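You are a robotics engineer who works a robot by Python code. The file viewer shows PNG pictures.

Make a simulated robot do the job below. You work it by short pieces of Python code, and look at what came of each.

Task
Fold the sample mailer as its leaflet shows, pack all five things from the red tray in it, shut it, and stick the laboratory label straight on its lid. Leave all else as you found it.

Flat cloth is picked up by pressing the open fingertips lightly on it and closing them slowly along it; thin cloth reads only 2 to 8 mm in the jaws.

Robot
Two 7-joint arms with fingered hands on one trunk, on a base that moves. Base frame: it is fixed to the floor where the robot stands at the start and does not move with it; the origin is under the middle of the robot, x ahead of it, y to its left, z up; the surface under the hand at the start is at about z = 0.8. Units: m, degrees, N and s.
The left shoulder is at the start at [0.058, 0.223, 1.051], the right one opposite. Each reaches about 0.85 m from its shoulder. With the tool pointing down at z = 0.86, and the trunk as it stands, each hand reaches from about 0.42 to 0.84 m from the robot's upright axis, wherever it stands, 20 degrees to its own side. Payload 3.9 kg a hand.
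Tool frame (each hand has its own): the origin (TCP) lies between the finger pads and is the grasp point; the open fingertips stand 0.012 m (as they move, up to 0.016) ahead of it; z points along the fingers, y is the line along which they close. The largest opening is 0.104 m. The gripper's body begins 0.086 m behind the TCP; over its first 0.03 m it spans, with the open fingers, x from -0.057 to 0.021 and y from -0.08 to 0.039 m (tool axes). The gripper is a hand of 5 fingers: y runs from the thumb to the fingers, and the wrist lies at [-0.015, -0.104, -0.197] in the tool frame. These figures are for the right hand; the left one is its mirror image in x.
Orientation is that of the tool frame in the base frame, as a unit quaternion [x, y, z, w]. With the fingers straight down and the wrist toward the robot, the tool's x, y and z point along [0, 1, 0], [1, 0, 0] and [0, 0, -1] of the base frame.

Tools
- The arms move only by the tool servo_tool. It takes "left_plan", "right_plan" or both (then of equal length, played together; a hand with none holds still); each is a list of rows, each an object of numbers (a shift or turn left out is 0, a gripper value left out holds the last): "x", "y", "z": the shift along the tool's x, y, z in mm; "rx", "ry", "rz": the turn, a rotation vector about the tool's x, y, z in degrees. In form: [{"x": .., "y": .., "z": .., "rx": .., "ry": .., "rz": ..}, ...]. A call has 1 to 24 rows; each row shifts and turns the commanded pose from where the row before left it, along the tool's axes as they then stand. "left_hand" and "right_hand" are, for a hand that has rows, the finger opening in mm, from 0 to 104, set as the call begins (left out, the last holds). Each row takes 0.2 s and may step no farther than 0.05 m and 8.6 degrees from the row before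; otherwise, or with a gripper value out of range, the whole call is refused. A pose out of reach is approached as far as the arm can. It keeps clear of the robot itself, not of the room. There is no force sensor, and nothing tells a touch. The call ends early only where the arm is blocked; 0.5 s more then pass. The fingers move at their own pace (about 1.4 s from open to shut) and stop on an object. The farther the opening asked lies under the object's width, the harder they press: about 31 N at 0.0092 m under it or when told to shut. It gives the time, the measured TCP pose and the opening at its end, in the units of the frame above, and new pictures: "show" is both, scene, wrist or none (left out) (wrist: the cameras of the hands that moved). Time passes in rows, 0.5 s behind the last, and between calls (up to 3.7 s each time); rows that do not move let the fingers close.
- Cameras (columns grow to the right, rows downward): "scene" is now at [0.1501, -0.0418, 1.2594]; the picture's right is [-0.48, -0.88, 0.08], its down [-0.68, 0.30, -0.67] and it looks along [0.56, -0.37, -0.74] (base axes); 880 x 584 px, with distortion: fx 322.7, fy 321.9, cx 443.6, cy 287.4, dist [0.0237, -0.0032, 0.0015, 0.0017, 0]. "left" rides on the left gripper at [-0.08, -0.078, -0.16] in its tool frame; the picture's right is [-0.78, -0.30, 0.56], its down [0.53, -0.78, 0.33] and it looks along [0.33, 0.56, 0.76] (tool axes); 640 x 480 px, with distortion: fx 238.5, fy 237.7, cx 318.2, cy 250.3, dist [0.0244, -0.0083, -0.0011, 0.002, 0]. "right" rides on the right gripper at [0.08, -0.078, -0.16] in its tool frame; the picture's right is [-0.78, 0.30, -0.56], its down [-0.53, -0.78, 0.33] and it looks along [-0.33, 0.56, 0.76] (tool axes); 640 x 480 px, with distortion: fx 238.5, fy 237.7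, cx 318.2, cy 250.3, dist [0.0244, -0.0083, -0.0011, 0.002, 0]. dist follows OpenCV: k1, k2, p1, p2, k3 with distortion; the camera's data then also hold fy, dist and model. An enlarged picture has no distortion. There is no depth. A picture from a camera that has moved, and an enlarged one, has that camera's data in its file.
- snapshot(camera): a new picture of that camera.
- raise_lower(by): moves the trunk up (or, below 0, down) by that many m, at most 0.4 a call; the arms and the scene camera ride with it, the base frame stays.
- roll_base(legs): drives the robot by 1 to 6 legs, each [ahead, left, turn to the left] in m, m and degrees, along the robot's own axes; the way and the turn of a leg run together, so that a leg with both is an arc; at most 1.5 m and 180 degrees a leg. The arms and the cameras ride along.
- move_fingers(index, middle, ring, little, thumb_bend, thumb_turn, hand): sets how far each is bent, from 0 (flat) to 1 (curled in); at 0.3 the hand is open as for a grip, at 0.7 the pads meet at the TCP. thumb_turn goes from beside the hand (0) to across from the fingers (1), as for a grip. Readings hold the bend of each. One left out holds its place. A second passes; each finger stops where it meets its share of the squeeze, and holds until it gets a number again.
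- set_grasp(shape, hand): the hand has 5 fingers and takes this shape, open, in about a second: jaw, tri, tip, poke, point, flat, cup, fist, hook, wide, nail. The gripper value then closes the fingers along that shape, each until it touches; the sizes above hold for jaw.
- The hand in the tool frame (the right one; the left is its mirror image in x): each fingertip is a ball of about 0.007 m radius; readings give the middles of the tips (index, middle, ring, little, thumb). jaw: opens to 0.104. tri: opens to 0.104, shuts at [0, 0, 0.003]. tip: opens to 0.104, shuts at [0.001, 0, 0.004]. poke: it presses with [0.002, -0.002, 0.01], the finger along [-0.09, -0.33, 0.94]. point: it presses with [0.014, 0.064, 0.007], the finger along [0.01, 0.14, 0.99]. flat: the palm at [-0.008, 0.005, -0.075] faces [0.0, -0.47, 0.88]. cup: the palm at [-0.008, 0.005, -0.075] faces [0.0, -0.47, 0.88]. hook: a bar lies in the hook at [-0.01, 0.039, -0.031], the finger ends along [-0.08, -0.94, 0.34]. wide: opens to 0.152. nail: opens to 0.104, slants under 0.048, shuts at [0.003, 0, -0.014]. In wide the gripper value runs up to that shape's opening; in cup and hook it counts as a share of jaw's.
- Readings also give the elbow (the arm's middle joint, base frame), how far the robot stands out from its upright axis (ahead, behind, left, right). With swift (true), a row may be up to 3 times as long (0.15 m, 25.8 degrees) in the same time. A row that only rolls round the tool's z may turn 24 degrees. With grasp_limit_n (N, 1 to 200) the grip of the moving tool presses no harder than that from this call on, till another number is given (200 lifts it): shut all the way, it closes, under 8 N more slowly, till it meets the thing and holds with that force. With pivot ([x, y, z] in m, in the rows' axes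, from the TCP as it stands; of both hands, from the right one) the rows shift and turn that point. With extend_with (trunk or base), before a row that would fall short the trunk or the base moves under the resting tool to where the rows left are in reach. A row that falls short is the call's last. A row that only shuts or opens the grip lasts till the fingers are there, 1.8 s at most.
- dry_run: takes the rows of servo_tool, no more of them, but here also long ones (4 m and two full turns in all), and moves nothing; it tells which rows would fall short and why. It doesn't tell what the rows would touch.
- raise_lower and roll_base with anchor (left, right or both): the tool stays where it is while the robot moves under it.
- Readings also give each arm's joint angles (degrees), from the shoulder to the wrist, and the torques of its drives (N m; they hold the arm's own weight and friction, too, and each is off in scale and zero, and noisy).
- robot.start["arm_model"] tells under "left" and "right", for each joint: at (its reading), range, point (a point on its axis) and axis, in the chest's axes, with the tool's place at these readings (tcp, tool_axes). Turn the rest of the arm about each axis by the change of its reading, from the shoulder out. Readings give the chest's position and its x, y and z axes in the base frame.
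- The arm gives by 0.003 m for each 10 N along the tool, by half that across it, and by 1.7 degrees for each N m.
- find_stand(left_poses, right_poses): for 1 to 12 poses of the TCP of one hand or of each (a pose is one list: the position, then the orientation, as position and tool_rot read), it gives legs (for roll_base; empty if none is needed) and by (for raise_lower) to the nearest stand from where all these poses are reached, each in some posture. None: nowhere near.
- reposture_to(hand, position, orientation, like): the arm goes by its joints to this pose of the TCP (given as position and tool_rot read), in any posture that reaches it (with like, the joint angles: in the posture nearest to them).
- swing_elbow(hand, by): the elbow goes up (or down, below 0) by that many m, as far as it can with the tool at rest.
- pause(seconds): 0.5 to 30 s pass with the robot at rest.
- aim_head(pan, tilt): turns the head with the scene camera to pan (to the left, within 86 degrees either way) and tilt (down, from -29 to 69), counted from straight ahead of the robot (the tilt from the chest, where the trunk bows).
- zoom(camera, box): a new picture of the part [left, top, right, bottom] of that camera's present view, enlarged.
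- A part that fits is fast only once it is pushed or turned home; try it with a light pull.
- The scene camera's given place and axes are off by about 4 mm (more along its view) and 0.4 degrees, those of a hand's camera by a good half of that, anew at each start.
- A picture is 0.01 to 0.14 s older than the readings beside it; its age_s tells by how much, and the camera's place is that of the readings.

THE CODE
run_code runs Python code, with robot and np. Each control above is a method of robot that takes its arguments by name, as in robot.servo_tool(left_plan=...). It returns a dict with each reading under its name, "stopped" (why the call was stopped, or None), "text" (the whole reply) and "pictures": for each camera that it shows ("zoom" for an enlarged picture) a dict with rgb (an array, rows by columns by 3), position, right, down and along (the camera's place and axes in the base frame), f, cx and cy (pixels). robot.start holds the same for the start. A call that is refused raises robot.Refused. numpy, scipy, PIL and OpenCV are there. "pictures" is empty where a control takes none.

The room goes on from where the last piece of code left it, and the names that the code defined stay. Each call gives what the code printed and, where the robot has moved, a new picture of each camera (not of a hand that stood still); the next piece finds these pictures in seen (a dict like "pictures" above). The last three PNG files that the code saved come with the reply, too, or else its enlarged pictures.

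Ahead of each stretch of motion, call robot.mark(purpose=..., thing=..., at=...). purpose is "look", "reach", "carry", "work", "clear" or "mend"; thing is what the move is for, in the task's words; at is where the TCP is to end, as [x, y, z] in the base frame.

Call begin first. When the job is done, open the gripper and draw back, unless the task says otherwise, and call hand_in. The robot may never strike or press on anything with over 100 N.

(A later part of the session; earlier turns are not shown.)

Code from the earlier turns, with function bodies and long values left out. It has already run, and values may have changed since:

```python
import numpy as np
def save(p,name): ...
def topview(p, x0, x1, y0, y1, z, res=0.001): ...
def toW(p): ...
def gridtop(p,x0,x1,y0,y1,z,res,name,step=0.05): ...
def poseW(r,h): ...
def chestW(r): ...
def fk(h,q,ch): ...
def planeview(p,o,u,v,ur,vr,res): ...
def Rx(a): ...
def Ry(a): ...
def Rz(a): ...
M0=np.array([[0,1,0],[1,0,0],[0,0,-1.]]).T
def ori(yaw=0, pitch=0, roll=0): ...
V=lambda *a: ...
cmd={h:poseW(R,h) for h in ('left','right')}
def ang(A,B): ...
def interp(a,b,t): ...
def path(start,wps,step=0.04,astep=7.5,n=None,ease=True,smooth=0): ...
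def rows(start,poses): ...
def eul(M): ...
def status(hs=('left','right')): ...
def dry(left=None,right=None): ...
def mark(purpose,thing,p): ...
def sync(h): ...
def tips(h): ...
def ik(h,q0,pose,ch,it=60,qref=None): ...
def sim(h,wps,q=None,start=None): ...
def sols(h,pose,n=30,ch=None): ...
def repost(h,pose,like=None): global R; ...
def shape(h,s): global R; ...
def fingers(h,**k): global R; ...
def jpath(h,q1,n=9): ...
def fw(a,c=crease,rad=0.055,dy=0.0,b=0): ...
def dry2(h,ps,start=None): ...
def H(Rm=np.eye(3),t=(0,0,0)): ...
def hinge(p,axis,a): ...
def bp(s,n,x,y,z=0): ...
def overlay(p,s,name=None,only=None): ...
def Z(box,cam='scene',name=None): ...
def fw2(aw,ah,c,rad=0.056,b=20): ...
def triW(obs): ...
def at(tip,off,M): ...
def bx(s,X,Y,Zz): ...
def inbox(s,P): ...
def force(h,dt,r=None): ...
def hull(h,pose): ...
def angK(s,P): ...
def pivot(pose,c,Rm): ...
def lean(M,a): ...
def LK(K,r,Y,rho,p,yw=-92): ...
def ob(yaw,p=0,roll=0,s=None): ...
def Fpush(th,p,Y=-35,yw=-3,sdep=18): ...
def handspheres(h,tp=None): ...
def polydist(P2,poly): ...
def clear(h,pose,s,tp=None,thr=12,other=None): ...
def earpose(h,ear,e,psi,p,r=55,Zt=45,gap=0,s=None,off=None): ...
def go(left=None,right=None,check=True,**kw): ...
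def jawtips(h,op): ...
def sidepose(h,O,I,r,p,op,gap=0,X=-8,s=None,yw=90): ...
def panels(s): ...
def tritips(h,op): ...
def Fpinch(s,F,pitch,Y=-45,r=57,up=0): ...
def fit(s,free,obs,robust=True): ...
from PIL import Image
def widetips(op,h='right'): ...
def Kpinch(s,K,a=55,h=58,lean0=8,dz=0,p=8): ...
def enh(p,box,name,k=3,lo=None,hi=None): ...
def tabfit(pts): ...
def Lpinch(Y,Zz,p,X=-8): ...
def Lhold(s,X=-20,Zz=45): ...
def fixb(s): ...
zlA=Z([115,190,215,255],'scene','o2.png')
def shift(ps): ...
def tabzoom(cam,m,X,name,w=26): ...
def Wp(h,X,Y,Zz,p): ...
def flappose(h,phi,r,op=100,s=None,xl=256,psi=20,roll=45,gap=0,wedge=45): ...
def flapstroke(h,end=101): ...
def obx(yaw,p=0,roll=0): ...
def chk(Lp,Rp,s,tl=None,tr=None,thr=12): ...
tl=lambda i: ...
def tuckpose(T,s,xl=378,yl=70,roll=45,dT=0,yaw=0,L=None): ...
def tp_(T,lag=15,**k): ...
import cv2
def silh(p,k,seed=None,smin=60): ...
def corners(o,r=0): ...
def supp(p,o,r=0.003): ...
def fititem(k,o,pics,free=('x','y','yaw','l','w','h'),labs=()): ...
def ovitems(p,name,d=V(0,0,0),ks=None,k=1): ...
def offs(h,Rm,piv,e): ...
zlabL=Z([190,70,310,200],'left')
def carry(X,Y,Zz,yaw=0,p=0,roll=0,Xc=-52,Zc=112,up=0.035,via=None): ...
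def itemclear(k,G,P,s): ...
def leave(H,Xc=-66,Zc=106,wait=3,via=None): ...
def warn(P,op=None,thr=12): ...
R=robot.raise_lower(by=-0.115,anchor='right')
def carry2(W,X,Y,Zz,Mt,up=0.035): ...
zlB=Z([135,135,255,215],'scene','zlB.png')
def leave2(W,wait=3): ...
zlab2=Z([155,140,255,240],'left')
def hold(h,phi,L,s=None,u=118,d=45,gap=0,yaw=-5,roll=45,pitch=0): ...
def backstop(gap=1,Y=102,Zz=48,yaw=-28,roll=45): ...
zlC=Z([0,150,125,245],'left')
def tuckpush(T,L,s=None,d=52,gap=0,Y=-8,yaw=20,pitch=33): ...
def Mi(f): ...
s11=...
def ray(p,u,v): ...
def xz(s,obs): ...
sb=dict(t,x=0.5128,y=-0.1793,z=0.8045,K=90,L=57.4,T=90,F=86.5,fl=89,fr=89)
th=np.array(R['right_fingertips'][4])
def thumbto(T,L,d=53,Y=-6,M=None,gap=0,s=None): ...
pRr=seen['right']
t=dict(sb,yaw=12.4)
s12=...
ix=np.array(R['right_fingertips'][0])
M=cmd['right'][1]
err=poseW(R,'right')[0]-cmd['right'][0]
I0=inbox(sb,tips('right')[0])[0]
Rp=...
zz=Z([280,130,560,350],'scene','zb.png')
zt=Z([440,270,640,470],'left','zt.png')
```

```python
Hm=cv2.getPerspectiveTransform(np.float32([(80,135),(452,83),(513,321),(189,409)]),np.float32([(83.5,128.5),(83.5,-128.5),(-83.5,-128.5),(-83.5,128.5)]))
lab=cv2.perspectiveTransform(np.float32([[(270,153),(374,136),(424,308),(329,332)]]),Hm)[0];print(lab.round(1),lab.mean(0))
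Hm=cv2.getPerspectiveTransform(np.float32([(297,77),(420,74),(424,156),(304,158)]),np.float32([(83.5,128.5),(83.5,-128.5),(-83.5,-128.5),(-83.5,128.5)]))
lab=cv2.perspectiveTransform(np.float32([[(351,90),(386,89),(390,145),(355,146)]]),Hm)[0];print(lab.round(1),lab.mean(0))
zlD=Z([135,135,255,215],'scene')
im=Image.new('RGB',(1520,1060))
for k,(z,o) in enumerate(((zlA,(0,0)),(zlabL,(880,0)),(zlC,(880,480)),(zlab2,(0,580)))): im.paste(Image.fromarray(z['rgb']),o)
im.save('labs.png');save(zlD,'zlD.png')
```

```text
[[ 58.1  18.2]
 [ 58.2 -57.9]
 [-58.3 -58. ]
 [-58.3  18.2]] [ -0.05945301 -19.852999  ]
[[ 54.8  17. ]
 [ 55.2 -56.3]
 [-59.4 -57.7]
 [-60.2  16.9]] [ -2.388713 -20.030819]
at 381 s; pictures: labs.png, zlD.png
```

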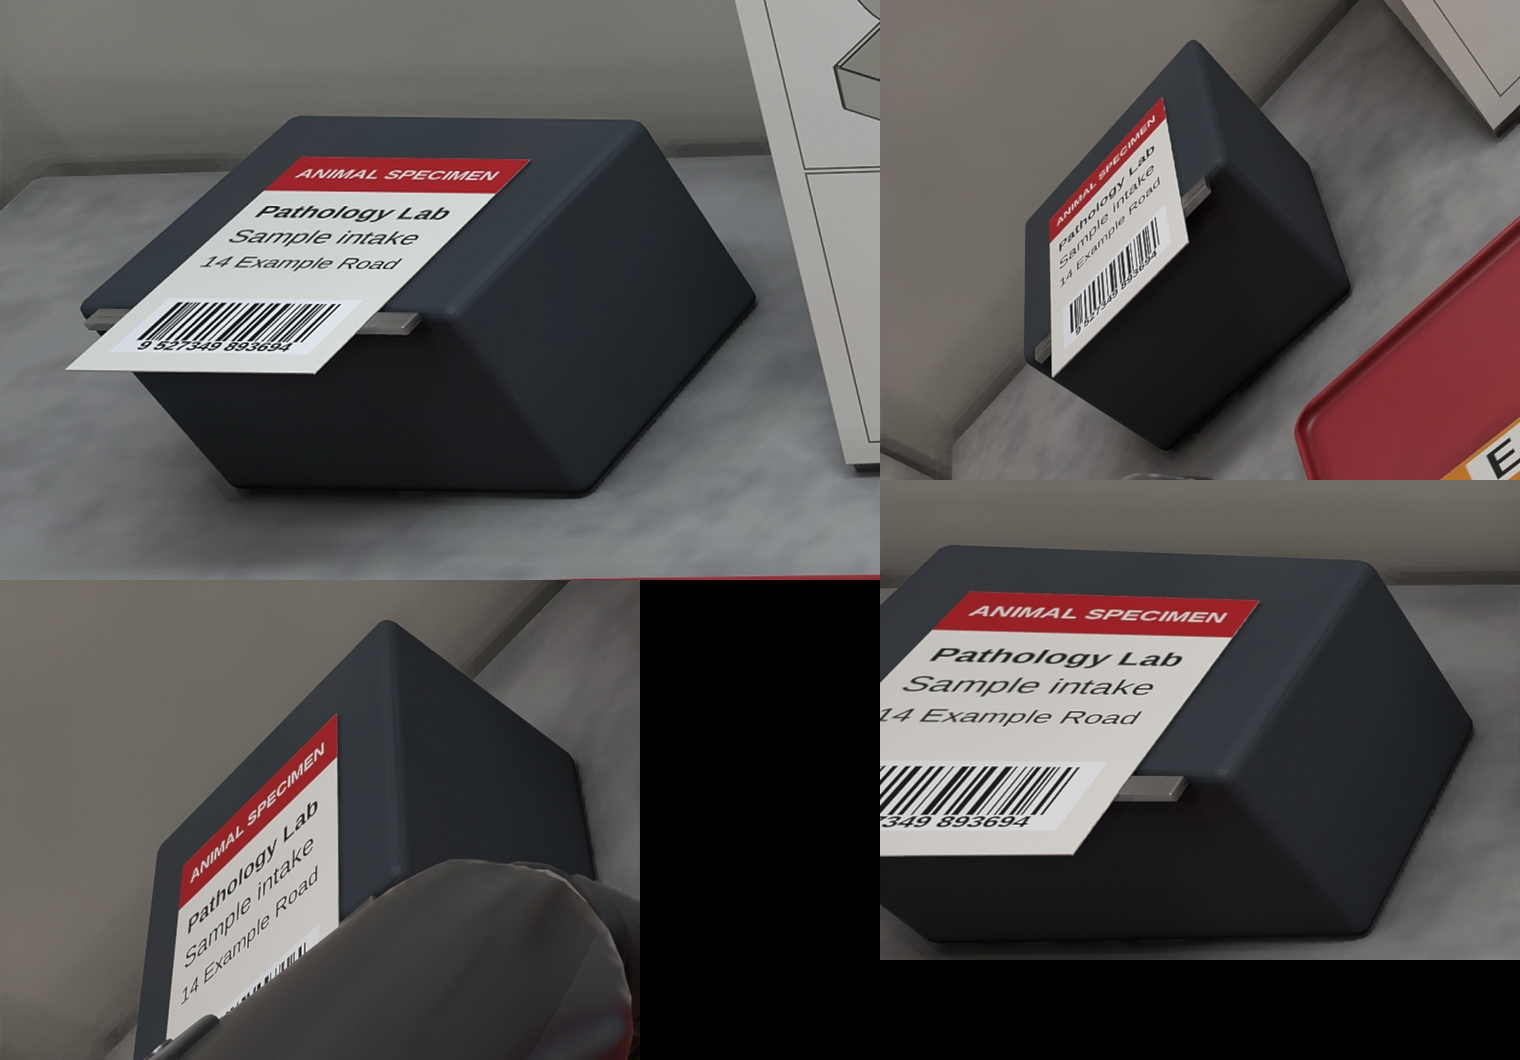

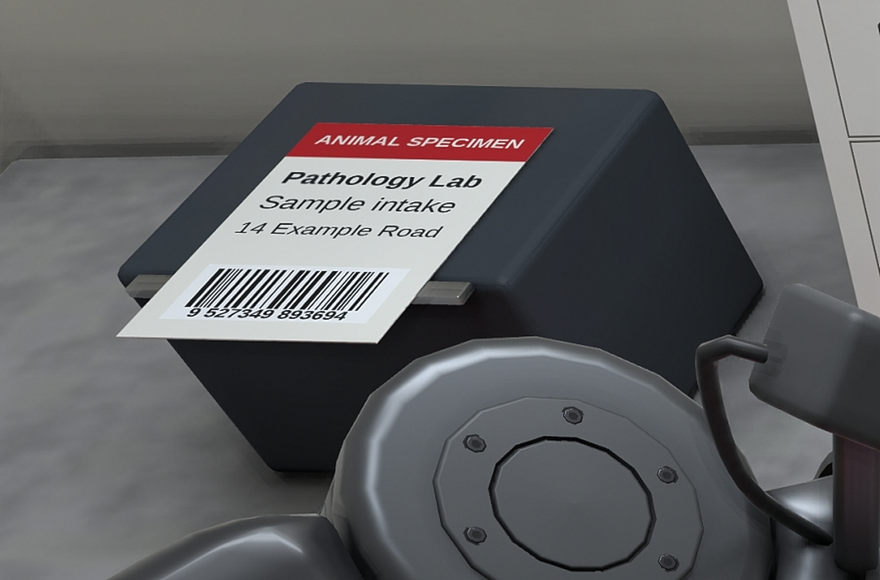

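```python
C={'TL':[(zlA,301,156),(zlB,312,129),(zlabL,170,212),(zlC,90,111),(zlab2,184,288)],'TR':[(zlA,531,159),(zlB,550,133),(zlabL,283,97),(zlC,379,121),(zlab2,338,133)],'BR':[(zlA,317,374),(zlB,373,349),(zlabL,308,243),(zlC,193,375)],'BL':[(zlA,66,369),(zlB,112,343),(zlabL,173,377)],
'barR_front_top':[(zlA,404,327),(zlB,455,304),(zlabL,331,184),(zlC,298,314)],'barR_back_top':[(zlA,419,314),(zlB,468,289),(zlC,309,296)],'botR':[(zlA,590,494),(zlB,630,487),(zlabL,470,288),(zlC,487,456)],'botL':[(zlA,236,488),(zlB,272,478),(zlabL,288,450),(zlC,57,461)]}
Pc={}
for k,o in C.items():
    Pc[k],e=triW(o);print(k,Pc[k],e)
d=Pc['TL']-Pc['BL']+Pc['TR']-Pc['BR'];e=Pc['TL']-Pc['TR']+Pc['BL']-Pc['BR']
print(np.linalg.norm(d)/2,np.linalg.norm(e)/2,np.degrees(np.arctan2(d[1],d[0])),np.degrees(np.arctan2(e[1],e[0]))-90,np.degrees(np.arcsin(d[2]/np.linalg.norm(d))))
```

```text
TL [0.8548 0.3796 0.8822] [2.  1.2 1.7 2.8 2.2]
TR [0.854  0.3078 0.8789] [1.6 1.7 1.6 3.4 0.7]
BR [0.7402 0.3175 0.8785] [1.5 1.7 1.1 3.2]
BL [0.7507 0.3955 0.8768] [1.2 0.2 1.1]
barR_front_top [0.7617 0.3017 0.8787] [1.7 1.1 2.2 2.5]
barR_back_top [0.7719 0.3037 0.8773] [0.9 1.8 2.4]
botR [0.7707 0.2933 0.805 ] [1.6 1.5 0.8 3.2]
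botL [0.7802 0.409  0.8057] [1.4 1.2 1.9 2.3]
0.10973765306402355 0.07511705864848543 -6.700682908831268 -4.31387478411861 1.514312562008116
at 381 s; pictures: none, as the robot has not moved
```

```python
s13=fit(dict(s12,L=88,T=93,fl=89,fr=89,K=90),['x','y','yaw','F','L'],[(zz,'F',-162.5,125,293,459),(zz,'F',-82.5,125,310,521),(zz,'F',-162.5,-125,692,367),(zz,'L',322.5,117.5,303,443),(zz,'L',322.5,-117.5,677,357),(zz,'K',162.5,117.5,271,264),(zz,'K',162.5,-117.5,591,204),(zz,'F',-152,0,497,420)])
sb=dict(fixb(s13),z=0.8055)
E0=(Pc['BL']+Pc['BR'])/2;E0[2]=0.879;la=-5.5
for psi,p in ((-5.5,60),(2,60),(8,60),(14,60)):
    G=(E0+Rz(la)@V(0.011,0,0),ori(psi,p,0))
    print('psi',psi);q=sim('left',[(V(0.55,0.1,0.95),ori(-10,20,-20)),(V(0.68,0.33,0.90),G[1]),G])
    for pp in (62,75):
        Pl=(bx(sb,-40,-20,105),ori(sb['yaw']+psi-la,pp,0))
        sim('left',[(V(0.55,0.15,0.96),ori(psi,60,0)),(V(0.48,-0.05,0.96),ori(psi+8,pp,0)),Pl],q=q,start=G)
```

```text
{'x': 0.5141, 'y': -0.1853, 'z': 0.8063, 'yaw': 12.7, 'pit': 0, 'F': 88.2, 'K': 90, 'L': 89.3, 'Ol': 89.1, 'Or': 90, 'rol': 0, 'eKl': 90, 'fl': 89, 'eFr': 90, 'eKr': 90, 'eFl': 90, 'Il': 180, 'dl': 0, 'Ir': 180, 'fr': 89, 'T': 93} res [[0, -1], [5, 3], [-1, 1], [0, -2], [-1, 1], [0, -1], [-1, 0], [3, 1]]
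psi -5.5
[0.55 0.1  0.95] [-10.  20. -20.] q [ 84  73 -76 110  67 -36  47] err 0 0 elb [0.14 0.35 1.07] wr [0.4  0.19 1.09]
[0.68 0.33 0.9 ] [-5.5 60.   0. ] q [ 43  53 -30  60   6  18  53] err 0 0 elb [0.16 0.3  0.94] wr [0.46 0.37 0.91]
[0.756 0.355 0.879] [-5.5 60.   0. ] q [ 74  33 -45   3  -4  45  57] err 13 0 elb [0.3  0.21 0.99] wr [0.53 0.38 0.89]
[0.55 0.15 0.96] [-5.5 60.   0. ] q [126  -3 147 120 164 102  28] err 9 2 elb [0.33 0.04 1.23] wr [0.33 0.2  0.97]
[ 0.48 -0.05  0.96] [ 2.5 62.  -0. ] q [140 -23 147 144 164 100  19] err 141 22 elb [ 0.27 -0.07  1.29] wr [0.25 0.12 1.05]
[ 0.479 -0.209  0.911] [12.7 62.   0. ] q [145 -23 147 144 164  88  17] err 337 29 elb [ 0.25 -0.07  1.31] wr [0.25 0.12 1.07]
[0.55 0.15 0.96] [-5.5 60.   0. ] q [126  -3 147 120 164 102  28] err 9 2 elb [0.33 0.04 1.23] wr [0.33 0.2  0.97]
[ 0.48 -0.05  0.96] [ 2.5 75.   0. ] q [134  -2 147 144 164 115 -13] err 229 39 elb [0.3  0.05 1.28] wr [0.22 0.16 1.01]
[ 0.479 -0.209  0.911] [12.7 75.   0. ] q [142 -10 147 144 164 115 -42] err 393 68 elb [ 0.27 -0.    1.31] wr [0.24 0.15 1.05]
psi 2
[0.55 0.1  0.95] [-10.  20. -20.] q [ 84  73 -76 110  67 -36  47] err 0 0 elb [0.14 0.35 1.07] wr [0.4  0.19 1.09]
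[0.68 0.33 0.9 ] [ 2. 60.  0.] q [ 36  45 -11  67 -29   7  74] err 0 0 elb [0.16 0.28 0.9 ] wr [0.46 0.34 0.91]
[0.756 0.355 0.879] [ 2. 60.  0.] q [ 64  32  -9  20 -33  30  57] err 0 0 elb [0.28 0.22 0.96] wr [0.53 0.36 0.89]
[0.55 0.15 0.96] [ 2. 60.  0.] q [ 14  55 -14 123 -25 -37  76] err 0 0 elb [0.07 0.31 0.9 ] wr [0.33 0.16 0.97]
[ 0.48 -0.05  0.96] [10. 62.  0.] q [ 22  19 -44 133 -55 -70  54] err 0 0 elb [0.13 0.14 0.79] wr [ 0.26 -0.07  0.96]
[ 0.479 -0.209  0.911] [20.2 62.   0. ] q [ 25  -9 -59 101 -83 -81  64] err 0 0 elb [ 0.14 -0.02  0.79] wr [ 0.26 -0.27  0.91]
[0.55 0.15 0.96] [ 2. 60.  0.] q [ 14  55 -14 123 -25 -37  76] err 0 0 elb [0.07 0.31 0.9 ] wr [0.33 0.16 0.97]
[ 0.48 -0.05  0.96] [10. 75.  0.] q [ 13  16 -39 127 -77 -53  69] err 0 0 elb [0.08 0.13 0.78] wr [ 0.26 -0.07  0.91]
[ 0.479 -0.209  0.911] [20.2 75.   0. ] q [  19  -10  -56   94 -103  -72   76] err 0 0 elb [ 0.11 -0.02  0.78] wr [ 0.27 -0.27  0.86]
psi 8
[0.55 0.1  0.95] [-10.  20. -20.] q [ 84  73 -76 110  67 -36  47] err 0 0 elb [0.14 0.35 1.07] wr [0.4  0.19 1.09]
[0.68 0.33 0.9 ] [ 8. 60.  0.] q [ 34  43 -11  71 -56  -2  99] err 0 0 elb [0.16 0.27 0.89] wr [0.46 0.31 0.91]
[0.756 0.355 0.879] [ 8. 60.  0.] q [ 58  25  15  32 -62  23  66] err 0 0 elb [0.27 0.19 0.92] wr [0.53 0.34 0.89]
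[0.55 0.15 0.96] [ 8. 60.  0.] q [ 29  64 -36 124 -32 -53  90] err 0 0 elb [0.1  0.34 0.96] wr [0.33 0.13 0.97]
[ 0.48 -0.05  0.96] [16. 62.  0.] q [ 34  23 -57 131 -57 -87  61] err 0 0 elb [0.18 0.16 0.82] wr [ 0.26 -0.1   0.96]
[ 0.479 -0.209  0.911] [26.2 62.   0. ] q [ 32 -10 -64  95 -81 -93  65] err 0 0 elb [ 0.18 -0.03  0.81] wr [ 0.27 -0.29  0.91]
[0.55 0.15 0.96] [ 8. 60.  0.] q [ 29  64 -36 124 -32 -53  90] err 0 0 elb [0.1  0.34 0.96] wr [0.33 0.13 0.97]
[ 0.48 -0.05  0.96] [16. 75.  0.] q [ 29  25 -58 125 -75 -78  71] err 0 0 elb [0.15 0.17 0.81] wr [ 0.27 -0.1   0.91]
[ 0.479 -0.209  0.911] [26.2 75.   0. ] q [ 31  -8 -66  89 -93 -90  74] err 0 0 elb [ 0.17 -0.01  0.8 ] wr [ 0.28 -0.29  0.86]
psi 14
[0.55 0.1  0.95] [-10.  20. -20.] q [ 84  73 -76 110  67 -36  47] err 0 0 elb [0.14 0.35 1.07] wr [0.4  0.19 1.09]
[0.68 0.33 0.9 ] [14. 60.  0.] q [ 42  55 -38  74 -56 -23 118] err 0 0 elb [0.16 0.31 0.94] wr [0.46 0.29 0.91]
[0.756 0.355 0.879] [14. 60.  0.] q [  62   41  -50   38 -103  -19  166] err 0 0 elb [0.25 0.25 0.95] wr [0.54 0.32 0.89]
[0.55 0.15 0.96] [14. 60.  0.] q [ 31  60 -38 124 -32 -62  85] err 0 0 elb [0.12 0.32 0.94] wr [0.33 0.11 0.97]
[ 0.48 -0.05  0.96] [22. 62.  0.] q [ 34  18 -57 127 -62 -91  58] err 0 0 elb [0.19 0.13 0.82] wr [ 0.27 -0.12  0.96]
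[ 0.479 -0.209  0.911] [32.2 62.   0. ] q [ 32 -14 -62  90 -85 -96  66] err 0 0 elb [ 0.17 -0.05  0.81] wr [ 0.28 -0.31  0.91]
[0.55 0.15 0.96] [14. 60.  0.] q [ 31  60 -38 124 -32 -62  85] err 0 0 elb [0.12 0.32 0.94] wr [0.33 0.11 0.97]
[ 0.48 -0.05  0.96] [22. 75.  0.] q [ 31  21 -60 122 -77 -85  69] err 0 0 elb [0.17 0.15 0.81] wr [ 0.27 -0.12  0.91]
[ 0.479 -0.209  0.911] [32.2 75.   0. ] q [ 32 -12 -65  84 -96 -95  73] err 0 0 elb [ 0.17 -0.04  0.81] wr [ 0.29 -0.31  0.86]
at 381 s; pictures: none, as the robot has not moved
```

```python
from scipy.spatial.transform import Rotation as Rot_
Mf=np.array([[0,-1,0],[0,0,-1],[1,0,0]],float).T
def flip(psi,tilt,roll=0): return Rz(psi)@Ry(tilt)@Rx(roll)@Mf
ax=V(0.602,0,-0.799);ax/=np.linalg.norm(ax)
def spin(psi,th,p=0): return Rz(psi)@Ry(-p)@Rot_.from_rotvec(ax*np.radians(th)).as_matrix()@M0
print(ang(spin(0,180),flip(0,16)),[ (th,round(ang(spin(-40,th),cmd['left'][1]))) for th in (-90,-60,-30,0,30,60,90)],[ (th,round(ang(spin(-70,th),cmd['left'][1]))) for th in (-90,-60,-30,0,30,60,90)])
for psi,tl_ in ((0,8),(6,8),(12,8),(6,0)):
    G=(E0+Rz(la)@V(0.007,0,0),flip(psi,tl_));print('psi',psi,tl_)
    W=[(V(0.56,0.03,0.90),cmd['left'][1]),(V(0.58,0.16,0.95),spin(-15,20)),(V(0.62,0.28,0.95),spin(0,90)),(V(0.68,0.35,0.91),spin(psi,160)),(G[0]-Rz(psi)@V(0.04,0,0),G[1]),G]
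    q=sim('left',W)
    Pl=(bx(sb,-36,-20,123),flip(sb['yaw']+psi-la,25))
    sim('left',[(V(0.6,0.2,0.96),flip(psi,12)),(V(0.5,-0.05,0.97),flip(psi+10,20)),Pl],q=q,start=G)
```

```text
0.008204484941026229 [(-90, 55), (-60, 32), (-30, 28), (0, 48), (30, 75), (60, 103), (90, 132)] [(-90, 34), (-60, 19), (-30, 37), (0, 65), (30, 94), (60, 123), (90, 152)]
psi 0 8
[0.56 0.03 0.9 ] [-22.4  -0.  -45. ] q [ 75  53 -66  77 120 -56   1] err 0 0 elb [0.23 0.3  1.02] wr [0.52 0.21 1.03]
[0.58 0.16 0.95] [-31.2  -1.7  11.9] q [ 94  59 -76  89  79 -66  -4] err 0 0 elb [0.21 0.32 1.09] wr [0.48 0.19 1.15]
[0.62 0.28 0.95] [-90. -37.  37.] q [ 96  60 -81  79  76 -63 -69] err 0 0 elb [0.21 0.32 1.09] wr [0.5  0.24 1.14]
[0.68 0.35 0.91] [-163.8  -72.3   11.9] q [  90   57  -83   60   85  -53 -158] err 0 0 elb [0.22 0.31 1.07] wr [0.53 0.32 1.07]
[0.712 0.356 0.879] [180. -82.   0.] q [  84   54  -82   51   90  -38 -172] err 9 14 elb [0.23 0.3  1.05] wr [0.53 0.34 1.01]
[0.752 0.356 0.879] [180. -82.   0.] q [  83   42  -74   31   92  -42 -172] err 18 27 elb [0.28 0.25 1.04] wr [0.57 0.34 1.01]
[0.6  0.2  0.96] [180. -78.   0.] q [  98   68  -89  104   65  -59 -138] err 0 0 elb [0.17 0.34 1.09] wr [0.43 0.18 1.1 ]
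[ 0.5  -0.05  0.97] [-170.  -70.    0.] q [104  33 -90 119  65 -94 -85] err 0 0 elb [0.31 0.21 1.13] wr [ 0.36 -0.09  1.14]
[ 0.483 -0.208  0.929] [-161.8  -65.    -0. ] q [107   1 -97  96  73 -93 -68] err 0 0 elb [0.36 0.04 1.15] wr [ 0.36 -0.26  1.11]
psi 6 8
[0.56 0.03 0.9 ] [-22.4  -0.  -45. ] q [ 75  53 -66  77 120 -56   1] err 0 0 elb [0.23 0.3  1.02] wr [0.52 0.21 1.03]
[0.58 0.16 0.95] [-31.2  -1.7  11.9] q [ 94  59 -76  89  79 -66  -4] err 0 0 elb [0.21 0.32 1.09] wr [0.48 0.19 1.15]
[0.62 0.28 0.95] [-90. -37.  37.] q [ 96  60 -81  79  76 -63 -69] err 0 0 elb [0.21 0.32 1.09] wr [0.5  0.24 1.14]
[0.68 0.35 0.91] [-157.8  -72.3   11.9] q [  91   57  -85   61   79  -53 -147] err 0 0 elb [0.23 0.31 1.07] wr [0.53 0.31 1.07]
[0.713 0.352 0.879] [-174.  -82.    0.] q [  85   54  -86   55   80  -38 -169] err 0 0 elb [0.23 0.3  1.05] wr [0.53 0.32 1.01]
[0.752 0.356 0.879] [-174.  -82.    0.] q [  86   43  -83   35   89  -38 -172] err 8 12 elb [0.28 0.26 1.05] wr [0.57 0.32 1.01]
[0.6  0.2  0.96] [-174.  -78.    0.] q [ 100   66  -92  104   61  -62 -128] err 0 0 elb [0.18 0.34 1.1 ] wr [0.43 0.17 1.1 ]
[ 0.5  -0.05  0.97] [-164.  -70.    0.] q [107  30 -93 117  66 -95 -79] err 0 0 elb [0.32 0.19 1.14] wr [ 0.36 -0.11  1.14]
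[ 0.483 -0.208  0.929] [-155.8  -65.     0. ] q [108  -1 -99  92  76 -93 -63] err 0 0 elb [0.35 0.02 1.15] wr [ 0.37 -0.28  1.11]
psi 12 8
[0.56 0.03 0.9 ] [-22.4  -0.  -45. ] q [ 75  53 -66  77 120 -56   1] err 0 0 elb [0.23 0.3  1.02] wr [0.52 0.21 1.03]
[0.58 0.16 0.95] [-31.2  -1.7  11.9] q [ 94  59 -76  89  79 -66  -4] err 0 0 elb [0.21 0.32 1.09] wr [0.48 0.19 1.15]
[0.62 0.28 0.95] [-90. -37.  37.] q [ 96  60 -81  79  76 -63 -69] err 0 0 elb [0.21 0.32 1.09] wr [0.5  0.24 1.14]
[0.68 0.35 0.91] [-151.8  -72.3   11.9] q [  92   55  -87   62   74  -54 -137] err 0 0 elb [0.23 0.31 1.08] wr [0.53 0.29 1.07]
[0.713 0.348 0.879] [-168.  -82.    0.] q [  87   53  -89   57   71  -39 -154] err 0 0 elb [0.24 0.3  1.06] wr [0.54 0.3  1.01]
[0.752 0.356 0.879] [-168.  -82.    0.] q [  87   42  -87   37   81  -38 -170] err 0 0 elb [0.28 0.25 1.05] wr [0.58 0.3  1.01]
[0.6  0.2  0.96] [-168.  -78.    0.] q [ 100   63  -92  105   57  -67 -120] err 0 0 elb [0.19 0.33 1.1 ] wr [0.44 0.15 1.1 ]
[ 0.5  -0.05  0.97] [-158.  -70.    0.] q [108  27 -94 114  68 -97 -73] err 0 0 elb [0.33 0.18 1.15] wr [ 0.37 -0.12  1.14]
[ 0.483 -0.208  0.929] [-149.8  -65.     0. ] q [ 109   -3 -100   89   78  -94  -59] err 0 0 elb [0.35 0.01 1.15] wr [ 0.37 -0.29  1.11]
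psi 6 0
[0.56 0.03 0.9 ] [-22.4  -0.  -45. ] q [ 75  53 -66  77 120 -56   1] err 0 0 elb [0.23 0.3  1.02] wr [0.52 0.21 1.03]
[0.58 0.16 0.95] [-31.2  -1.7  11.9] q [ 94  59 -76  89  79 -66  -4] err 0 0 elb [0.21 0.32 1.09] wr [0.48 0.19 1.15]
[0.62 0.28 0.95] [-90. -37.  37.] q [ 96  60 -81  79  76 -63 -69] err 0 0 elb [0.21 0.32 1.09] wr [0.5  0.24 1.14]
[0.68 0.35 0.91] [-157.8  -72.3   11.9] q [  91   57  -85   61   79  -53 -147] err 0 0 elb [0.23 0.31 1.07] wr [0.53 0.31 1.07]
[0.713 0.352 0.879] [-174.  -90.    0.] q [  84   56  -89   59   73  -26 -161] err 0 0 elb [0.22 0.31 1.05] wr [0.52 0.32 0.98]
[0.752 0.356 0.879] [-174.  -90.    0.] q [  85   47  -88   42   89  -26 -172] err 4 7 elb [0.26 0.27 1.04] wr [0.56 0.32 0.98]
[0.6  0.2  0.96] [-174.  -78.    0.] q [ 103   66  -96  104   61  -61 -128] err 0 0 elb [0.18 0.34 1.11] wr [0.43 0.17 1.1 ]
[ 0.5  -0.05  0.97] [-164.  -70.    0.] q [108  30 -94 117  67 -94 -79] err 0 0 elb [0.32 0.19 1.15] wr [ 0.36 -0.11  1.14]
[ 0.483 -0.208  0.929] [-155.8  -65.     0. ] q [108  -1 -99  92  76 -93 -63] err 0 0 elb [0.35 0.02 1.15] wr [ 0.37 -0.28  1.11]
at 381 s; pictures: none, as the robot has not moved
```

```python
def dry(h,wps,start=None):
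    return robot.dry_run(**{h+'_plan':rows(start or cmd[h],wps)})['text']
for psi,tl_ in ((-2,8),(3,8),(8,8),(12,8),(3,3)):
    G=(E0+Rz(la)@V(0.007,0,0),flip(psi,tl_))
    W=[(V(0.56,0.03,0.90),cmd['left'][1]),(V(0.58,0.16,0.95),spin(-15,20)),(V(0.62,0.28,0.95),spin(0,90)),(V(0.68,0.35,0.91),spin(psi,160)),(G[0]-Rz(psi)@V(0.04,0,0),G[1]),G,(G[0]+V(0.008,0,0),G[1])]
    W+=[(V(0.6,0.2,0.96),flip(psi,12)),(V(0.5,-0.05,0.97),flip(psi+10,20))]
    print(psi,tl_,dry('left',W)[:420]);q,ep,ea,pt=ik('left',[65,30,-25,40,30,-40,-130],G,chestW(R),it=80);print('   ',np.round(q),round(ep*1000,1),round(ea,1),np.round(pt[3],2))
```

```text
-2 8 left hand would fall short: row 5, 6, 7, 8 (row 5: joint 7 at its end (1 is at the shoulder); short by 0.025 m and 12.0 degrees; another posture of the arm reaches the last pose; with extend_with the robot looks for a place from which the rows are in reach)
left fingertips at the last pose, as now bent (base frame): [[0.45, -0.198, 0.93], [0.447, -0.215, 0.93], [0.441, -0.23, 0.932], [0.425, -0.242, 0.933], [0.476, -
    [  81.   42.  -64.   30.   87.  -44. -172.] 20.7 31.1 [0.28 0.25 1.03]
3 8 left hand would fall short: row 5, 6, 7 (row 5: joint 7 at its end (1 is at the shoulder); short by 0.007 m and 3.0 degrees; another posture of the arm reaches the last pose; with extend_with the robot looks for a place from which the rows are in reach)
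left fingertips at the last pose, as now bent (base frame): [[0.45, -0.199, 0.93], [0.448, -0.216, 0.93], [0.443, -0.231, 0.932], [0.428, -0.245, 0.933], [0.476, -0.2
    [  83.   42.  -75.   33.   88.  -41. -172.] 13.1 19.7 [0.28 0.25 1.04]
8 8 left hand would fall short: row 6, 7 (row 6: joint 7 at its end (1 is at the shoulder); short by 0.014 m and 0.0 degrees; another posture of the arm reaches the last pose; with extend_with the robot looks for a place from which the rows are in reach)
left fingertips at the last pose, as now bent (base frame): [[0.449, -0.2, 0.93], [0.449, -0.217, 0.93], [0.445, -0.233, 0.932], [0.432, -0.248, 0.934], [0.476, -0.206, 
    [  86.   43.  -84.   35.   86.  -38. -172.] 5.1 7.7 [0.28 0.25 1.05]
12 8 every row is in reach
left fingertips at the last pose, as now bent (base frame): [[0.449, -0.2, 0.93], [0.45, -0.217, 0.931], [0.447, -0.234, 0.932], [0.435, -0.249, 0.934], [0.476, -0.204, 1.009]]
    [  82.   41.  -70.   37.   70.  -42. -172.] 0.0 0.0 [0.28 0.25 1.03]
3 3 left hand would fall short: row 6, 7 (row 6: joint 7 at its end (1 is at the shoulder); short by 0.04 m and 1.0 degrees; another posture of the arm reaches the last pose; with extend_with the robot looks for a place from which the rows are in reach)
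left fingertips at the last pose, as now bent (base frame): [[0.45, -0.199, 0.93], [0.448, -0.216, 0.93], [0.443, -0.231, 0.932], [0.428, -0.245, 0.933], [0.476, -0.207, 
    [  82.   45.  -77.   38.   89.  -33. -172.] 11.6 17.5 [0.27 0.27 1.03]
at 381 s; pictures: scene
```

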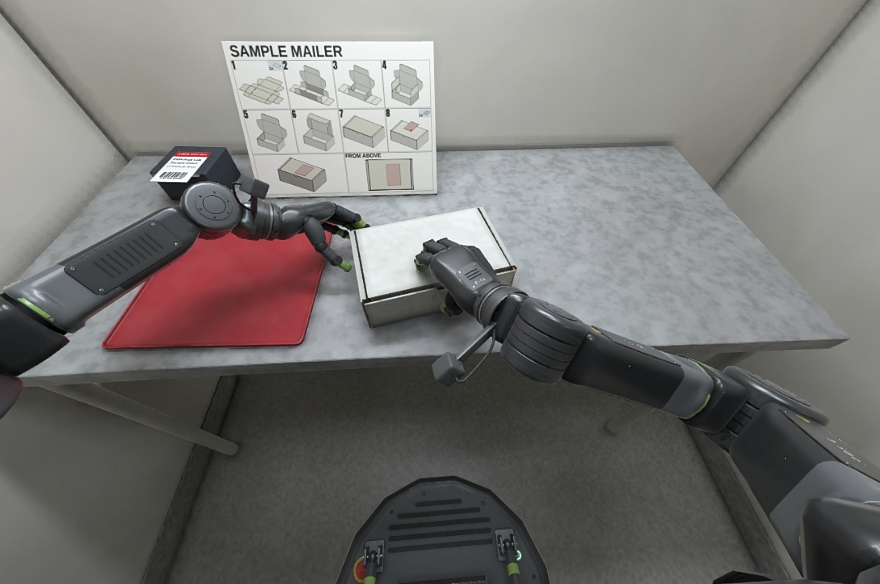

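```python
ch=chestW(R)
def simc(h,wps,q,start,ch):
    cur=start
    for w in wps:
        for ps in path(cur,[w],ease=False): q,ep,ea,pt=ik(h,q,ps,ch,it=25)
        cur=w;print('  ',np.round(w[0],3),'q',np.round(q).astype(int),'err',round(ep*1000),round(ea),'elb',np.round(pt[3],2),'wr',np.round(pt[5],2))
    return q
for dy,psi in ((0.13,-3),(0.16,-3),(0.16,0),(0.19,-4)):
    c2=(ch[0]+V(0.0,dy,0),ch[1]);print(dy,psi)
    G=(E0+Rz(la)@V(0.007,0,0),flip(psi,8));Pl=(bx(sb,-36,-20,123),flip(sb['yaw']+psi-la,25))
    simc('left',[G,(V(0.6,0.2,0.96),flip(psi,12)),Pl],[96,60,-81,79,76,-63,-69],(V(0.62,0.28+dy,0.95),spin(0,90)),c2)
    simc('right',[(bx(sb,20,-170,135),obx(0,0,40)),(bx(sb,35,-25,92),obx(10,0,40))],[66,55,-45,108,91,-58,45],(V(0.5,-0.31+dy,0.985),ori(13,0,45)),c2)
print(R['text'][R['text'].find('base'):][:300])
```

```text
0.13 -3
   [0.752 0.356 0.879] q [  88   45  -90   57   78  -37 -165] err 0 0 elb [0.27 0.39 1.06] wr [0.57 0.35 1.01]
   [0.6  0.2  0.96] q [ 101   54  -93  109   58  -66 -120] err 0 0 elb [0.24 0.43 1.1 ] wr [0.43 0.19 1.1 ]
   [ 0.483 -0.208  0.929] q [103 -21 -94  69  70 -94 -76] err 0 0 elb [0.33 0.04 1.12] wr [ 0.36 -0.26  1.11]
   [ 0.571 -0.342  0.941] q [ 65  57 -41  77 104 -67  10] err 0 0 elb [ 0.21 -0.53  1.  ] wr [ 0.5  -0.5   1.08]
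   [ 0.554 -0.197  0.898] q [ 64  46 -48  86  96 -61  16] err 0 0 elb [ 0.24 -0.49  0.97] wr [ 0.51 -0.36  1.04]
0.16 -3
   [0.752 0.356 0.879] q [  89   43  -92   60   73  -38 -157] err 0 0 elb [0.28 0.42 1.06] wr [0.57 0.35 1.01]
   [0.6  0.2  0.96] q [ 101   49  -93  109   56  -68 -116] err 0 0 elb [0.26 0.44 1.11] wr [0.43 0.19 1.1 ]
   [ 0.483 -0.208  0.929] q [102 -23 -92  60  69 -94 -79] err 38 4 elb [0.33 0.06 1.12] wr [ 0.39 -0.24  1.11]
   [ 0.571 -0.342  0.941] q [ 66  57 -40  72 106 -70   5] err 0 0 elb [ 0.21 -0.51  1.01] wr [ 0.5  -0.5   1.08]
   [ 0.554 -0.197  0.898] q [ 63  48 -46  84  99 -63  12] err 0 0 elb [ 0.23 -0.47  0.97] wr [ 0.51 -0.36  1.04]
0.16 0
   [0.752 0.356 0.879] q [  90   43  -93   61   69  -39 -150] err 0 0 elb [0.28 0.42 1.06] wr [0.57 0.34 1.01]
   [0.6  0.2  0.96] q [ 101   48  -93  109   55  -70 -112] err 0 0 elb [0.26 0.44 1.11] wr [0.43 0.18 1.1 ]
   [ 0.483 -0.208  0.929] q [102 -23 -93  58  69 -94 -78] err 52 5 elb [0.33 0.06 1.12] wr [ 0.4  -0.23  1.11]
   [ 0.571 -0.342  0.941] q [ 66  57 -40  72 106 -70   5] err 0 0 elb [ 0.21 -0.51  1.01] wr [ 0.5  -0.5   1.08]
   [ 0.554 -0.197  0.898] q [ 63  48 -46  84  99 -63  12] err 0 0 elb [ 0.23 -0.47  0.97] wr [ 0.51 -0.36  1.04]
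0.19 -4
   [0.752 0.356 0.879] q [  90   42  -94   63   70  -38 -152] err 0 0 elb [0.29 0.44 1.06] wr [0.57 0.35 1.01]
   [0.6  0.2  0.96] q [ 101   45  -94  109   56  -69 -114] err 0 0 elb [0.27 0.46 1.11] wr [0.43 0.2  1.1 ]
   [ 0.483 -0.208  0.929] q [101 -23 -91  53  67 -93 -82] err 96 9 elb [0.33 0.09 1.11] wr [ 0.42 -0.2   1.11]
   [ 0.571 -0.342  0.941] q [ 66  58 -39  67 107 -73   0] err 0 0 elb [ 0.21 -0.48  1.01] wr [ 0.5  -0.5   1.08]
   [ 0.554 -0.197  0.898] q [ 62  50 -44  82 102 -65   7] err 0 0 elb [ 0.23 -0.45  0.98] wr [ 0.51 -0.36  1.04]
]
at 381 s; pictures: none, as the robot has not moved
```

```python
print({k:R[k] for k in R if 'base' in k})
B0=V(-0.016,-0.1785,0)
for dx,dy,tn,psi in ((0,0.13,-12,0),(-0.02,0.15,-15,-2),(-0.02,0.15,-15,1),(0,0.10,-8,3)):
    c2=(Rz(tn)@(ch[0]-B0)+B0+V(dx,dy,0),Rz(tn)@ch[1]);print(dx,dy,tn,psi)
    G=(E0+Rz(la)@V(0.007,0,0),flip(psi,8));Pl=(bx(sb,-36,-20,123),flip(sb['yaw']+psi-la,25))
    simc('left',[G,(V(0.6,0.2,0.96),flip(psi,12)),Pl],[96,60,-81,79,76,-63,-69],(V(0.62,0.28+dy,0.95),spin(0,90)),c2)
    simc('right',[(bx(sb,0,-170,135),obx(-10,0,35)),(bx(sb,35,-25,92),obx(0,0,35))],[66,55,-45,108,91,-58,45],(V(0.5,-0.31+dy,0.985),ori(13,0,45)),c2)
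```

```text
{}
0 0.13 -12 0
   [0.752 0.356 0.879] q [  87   66  -91   72   68  -38 -150] err 0 0 elb [0.28 0.42 1.07] wr [0.57 0.34 1.01]
   [0.6  0.2  0.96] q [  97   72  -88  119   55  -72 -115] err 0 0 elb [0.26 0.43 1.09] wr [0.43 0.18 1.1 ]
   [ 0.483 -0.208  0.929] q [106  -7 -98  79  75 -95 -65] err 0 0 elb [0.38 0.04 1.14] wr [ 0.36 -0.26  1.11]
   [ 0.551 -0.346  0.941] q [ 73  44 -50  81  89 -64  23] err 0 0 elb [ 0.17 -0.53  1.  ] wr [ 0.45 -0.48  1.09]
   [ 0.554 -0.197  0.898] q [ 71  31 -56  83  82 -59  28] err 0 0 elb [ 0.22 -0.48  0.98] wr [ 0.48 -0.34  1.05]
-0.02 0.15 -15 -2
   [0.752 0.356 0.879] q [  87   67  -91   70   70  -37 -152] err 0 0 elb [0.28 0.42 1.07] wr [0.57 0.35 1.01]
   [0.6  0.2  0.96] q [  97   72  -88  118   55  -71 -117] err 0 0 elb [0.26 0.44 1.09] wr [0.43 0.19 1.1 ]
   [ 0.483 -0.208  0.929] q [104  -6 -97  75  73 -95 -69] err 0 0 elb [0.37 0.04 1.13] wr [ 0.36 -0.26  1.11]
   [ 0.551 -0.346  0.941] q [ 77  36 -51  68  90 -66  15] err 0 0 elb [ 0.16 -0.5   1.01] wr [ 0.45 -0.48  1.09]
   [ 0.554 -0.197  0.898] q [ 74  24 -56  72  85 -61  20] err 0 0 elb [ 0.2  -0.44  0.98] wr [ 0.48 -0.34  1.05]
-0.02 0.15 -15 1
   [0.752 0.356 0.879] q [  87   66  -91   71   66  -39 -146] err 0 0 elb [0.29 0.42 1.07] wr [0.57 0.34 1.01]
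   [0.6  0.2  0.96] q [  97   71  -88  118   54  -74 -113] err 0 0 elb [0.27 0.44 1.09] wr [0.43 0.18 1.1 ]
   [ 0.483 -0.208  0.929] q [105  -7 -97  73  74 -96 -67] err 0 0 elb [0.36 0.04 1.13] wr [ 0.36 -0.27  1.11]
   [ 0.551 -0.346  0.941] q [ 77  36 -51  68  90 -66  15] err 0 0 elb [ 0.16 -0.5   1.01] wr [ 0.45 -0.48  1.09]
   [ 0.554 -0.197  0.898] q [ 74  24 -56  72  85 -61  20] err 0 0 elb [ 0.2  -0.44  0.98] wr [ 0.48 -0.34  1.05]
0 0.1 -8 3
   [0.752 0.356 0.879] q [  88   59  -91   65   70  -38 -153] err 0 0 elb [0.28 0.38 1.06] wr [0.57 0.33 1.01]
   [0.6  0.2  0.96] q [  98   68  -90  116   55  -71 -116] err 0 0 elb [0.24 0.41 1.1 ] wr [0.43 0.18 1.1 ]
   [ 0.483 -0.208  0.929] q [106  -8 -97  80  75 -96 -64] err 0 0 elb [0.37 0.03 1.14] wr [ 0.36 -0.27  1.11]
   [ 0.551 -0.346  0.941] q [ 70  49 -49  88  86 -62  30] err 0 0 elb [ 0.18 -0.57  1.  ] wr [ 0.45 -0.48  1.09]
   [ 0.554 -0.197  0.898] q [ 70  34 -56  89  78 -58  35] err 0 0 elb [ 0.24 -0.51  0.97] wr [ 0.48 -0.34  1.05]
at 381 s; pictures: none, as the robot has not moved
```

```python
DY,TN=0.13,-12
def before(ps): return (Rz(-TN)@(ps[0]-B0-V(0,DY,0))+B0,Rz(-TN)@ps[1])
LA=(V(0.665,0.36,0.895),flip(-2,8));LB=before(LA);print(LB[0])
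RA=(bx(sb,-15,-180,140),obx(5,0,25));RB=before(RA);print(RB[0],eul(RB[1]))
c=cmd['left']
W=[(c[0]+Rz(sb['yaw'])@V(0.008,0.035,0.012),c[1]),(V(0.545,0.07,0.905),interp(c,(c[0],spin(-15,20)),0.35)[1]),(V(0.545,0.18,0.945),spin(-8,30)),(V(0.55,0.28,0.945),spin(6,100)),(V(0.565,0.34,0.915),spin(10,160)),LB]
Lp=path(c,W,smooth=1,astep=7.8);print(len(Lp));warn(Lp,30)
q=sim('left',Lp[3::4]+[LB])
c=cmd['right'];Pd=(c[0]+V(0,0,-0.0035),c[1])
Rw=[(c[0]+Rz(sb['yaw'])@V(-0.002,0,0.03),c[1]),(c[0]+Rz(sb['yaw'])@V(0.005,-0.02,0.07),c[1]),RB]
Rm=path(Pd,Rw,smooth=1)
Rp=[Pd]*(len(Lp)-len(Rm))+Rm;print(len(Rm))
print([(i,x) for i,x in enumerate([clear('right',ps,sb,thr=10) for ps in Rm]) if x]);q=sim('right',Rm[2::3]+[RB])
```

```text
[0.56518659 0.36266116 0.895     ]
[ 0.59150725 -0.36700534  0.946     ] [29.7 -0.  25. ]
28
[(0, 'K:idx -2, eKl:idx -3, Ol:idx -6, Sl:idx 9, Il:idx 0, fl:idx 6')]
[0.545 0.067 0.903] [-25.7   0.4 -25.2] q [ 82  58 -72  87 105 -57   3] err 0 0 elb [0.21 0.32 1.05] wr [0.49 0.2  1.07]
[0.545 0.148 0.933] [-30.4  -2.1   5.2] q [ 92  63 -76  95  84 -65   0] err 0 0 elb [0.19 0.33 1.08] wr [0.46 0.19 1.13]
[0.547 0.211 0.945] [-49.3 -12.7  27.3] q [ 95  66 -79  98  74 -68 -22] err 0 0 elb [0.18 0.34 1.09] wr [0.44 0.2  1.14]
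[0.549 0.263 0.945] [-84.  -35.7  36.2] q [ 96  70 -81  99  71 -67 -53] err 0 0 elb [0.16 0.35 1.09] wr [0.43 0.22 1.13]
[0.555 0.302 0.934] [-120.4  -58.5   30.5] q [ 94  73 -84  98  69 -63 -85] err 0 0 elb [0.14 0.35 1.09] wr [0.43 0.25 1.11]
[0.563 0.335 0.917] [-149.5  -71.4   15. ] q [  92   76  -87   96   69  -57 -120] err 0 0 elb [0.13 0.36 1.08] wr [0.42 0.28 1.08]
[0.565 0.363 0.895] [-170.  -82.    0.] q [  87   82  -91   95   62  -40 -142] err 0 0 elb [0.1  0.37 1.08] wr [0.39 0.32 1.03]
[0.565 0.363 0.895] [-170.  -82.   -0.] q [  87   82  -91   95   62  -40 -142] err 0 0 elb [0.1  0.37 1.08] wr [0.39 0.32 1.03]
9
[]
[ 0.46  -0.219  0.939] [30.3 29.8  2.4] q [ 55  40 -51 134  24 -69  48] err 0 0 elb [ 0.24 -0.6   0.93] wr [ 0.31 -0.33  1.06]
[ 0.531 -0.299  0.945] [31.5 14.2 14.6] q [ 65  47 -47 109  68 -62  27] err 0 0 elb [ 0.24 -0.63  0.98] wr [ 0.43 -0.43  1.1 ]
[ 0.592 -0.367  0.946] [29.7 -0.  25. ] q [ 76  41 -47  75  90 -76   4] err 0 0 elb [ 0.28 -0.6   1.01] wr [ 0.55 -0.5   1.12]
[ 0.592 -0.367  0.946] [29.7 -0.  25. ] q [ 76  41 -47  75  90 -76   4] err 0 0 elb [ 0.28 -0.6   1.01] wr [ 0.55 -0.5   1.12]
at 381 s; pictures: none, as the robot has not moved
```

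```python
c=cmd['left'];c1=(c[0]+Rz(sb['yaw'])@V(0.011,0.008,0.002),c[1])
W[0]=(c[0]+Rz(sb['yaw'])@V(0.014,0.04,0.014),c[1])
Lp=[c1]+path(c1,W,smooth=1,astep=7.8);print(len(Lp));warn(Lp[:6],68)
Rp=[Pd]*(len(Lp)-len(Rm))+Rm
mark('work','lid of the mailer',Pd[0])
go(left=Lp[:6],right=Rp[:6],show='scene')
zz1=Z([330,190,540,335],'scene','zb1.png')
mark('reach','laboratory label',LB[0])
go(left=Lp[6:],right=Rp[6:],lh=32,show='both')
zz=Z([330,190,540,335],'scene','zb.png')
```

```text
29
[(0, 'K:idx 10')]
left p [0.545  0.0917 0.9104] ypr [-26.9  -0.1 -17. ] err mm [-0.   0.9 -2.2] deg 0.1 open 0.0689 jaw q [86.3, 59.9, -74.2, 88.3, 100.4, -59.4, 2.2] elb [0.21 0.32 1.06]
right p [ 0.4377 -0.1855  0.8704] ypr [29.7 32.8 -0.3] err mm [0.  0.8 0.6] deg 0.4 open 0.063 wide q [43.1, 34.4, -59.3, 133.7, 1.3, -65.5, 50.7] elb [ 0.21 -0.57  0.87]
left p [0.5656 0.3617 0.8955] ypr [-169.8  -82.3    0.5] err mm [ 0.4 -1.   0.5] deg 0.6 open 0.0331 jaw q [90.0, 81.6, -93.4, 95.7, 61.9, -40.2, -141.9] elb [0.09 0.37 1.08]
right p [ 0.5906 -0.3684  0.9431] ypr [29.2 -0.4 25. ] err mm [-0.9 -1.4 -2.9] deg 0.5 open 0.0636 wide q [74.4, 39.9, -44.3, 75.4, 87.8, -77.3, 4.9] elb [ 0.28 -0.6   1.  ]
at 388 s; pictures: scene, right, left, zb1.png, zb.png
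```

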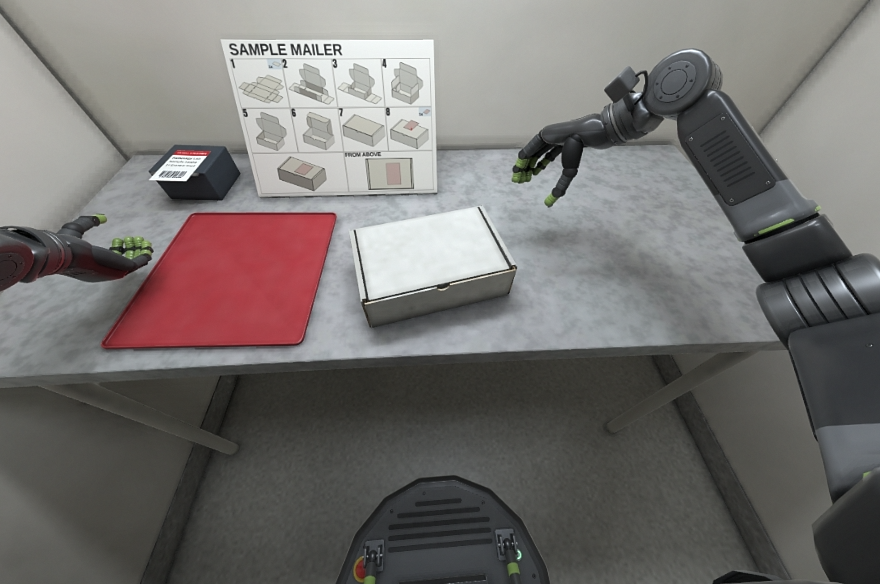

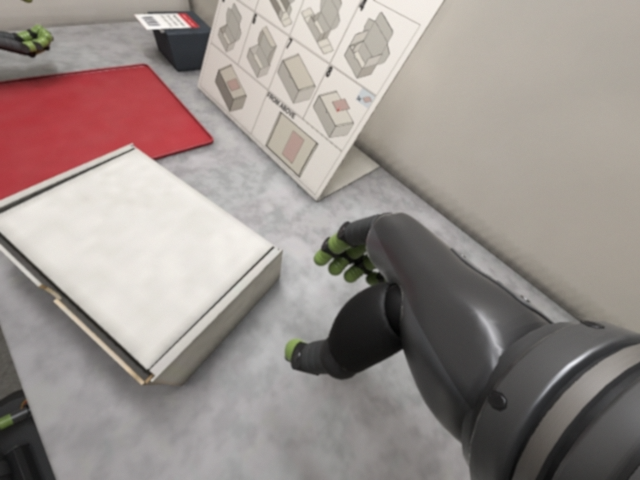

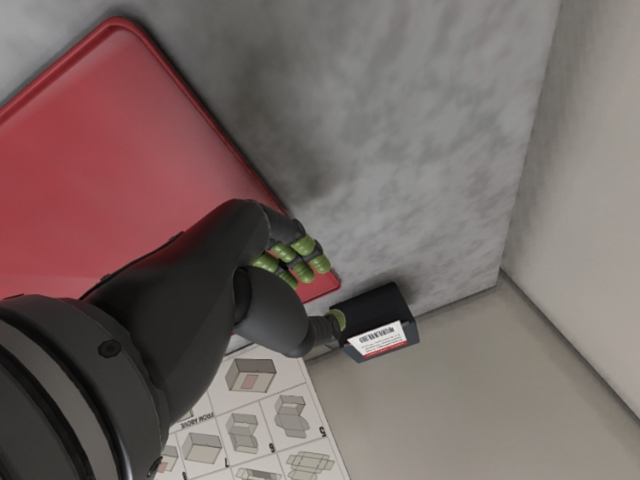

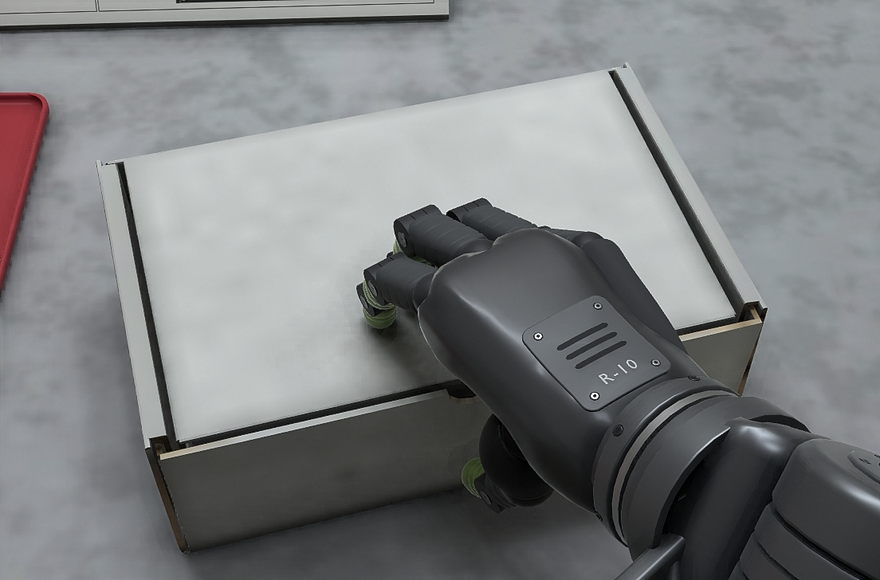

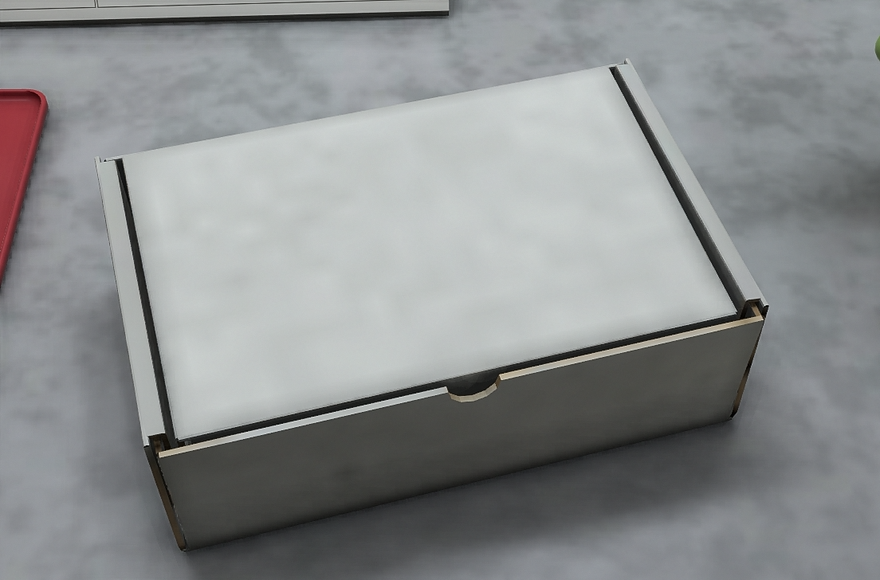

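```python
zbA=zz;zrA=Z([0,130,300,395],'right')
mark('reach','laboratory label',LA[0])
pl0,pr0=poseW(R,'left'),poseW(R,'right')
R=robot.roll_base(legs=[[0,DY,TN]]);print(R['stopped'])
sync('left');sync('right');status();print(chestW(R))
print(R['text'][:120])
```

```text
None
left p [0.6795 0.3571 0.8954] ypr [178.  -82.1   0.2] err mm [0. 0. 0.] deg 0.0 open 0.0331 jaw q [90.0, 81.6, -93.4, 95.7, 61.6, -40.3, -141.9] elb [0.22 0.46 1.08]
right p [ 0.5501 -0.3616  0.9443] ypr [17.3 -0.5 24.9] err mm [0. 0. 0.] deg 0.0 open 0.0636 wide q [74.5, 39.9, -44.3, 75.3, 87.8, -77.3, 4.9] elb [ 0.2  -0.52  1.  ]
(array([ 0.00677502, -0.0504228 ,  1.095     ]), array([[ 0.97245166,  0.20121152,  0.11769321],
       [-0.19997228,  0.97954619, -0.02236842],
       [-0.11978672, -0.00178318,  0.99279805]]))
clock: 390.2
left_position: [0.7573, 0.1257, 0.8954]
left_tool_rot: [-0.432, 0.618, -0.54, 0.374]
left_opening: 0.0331
l
at 390 s; pictures: scene, right, left, 707_zoom.png
```

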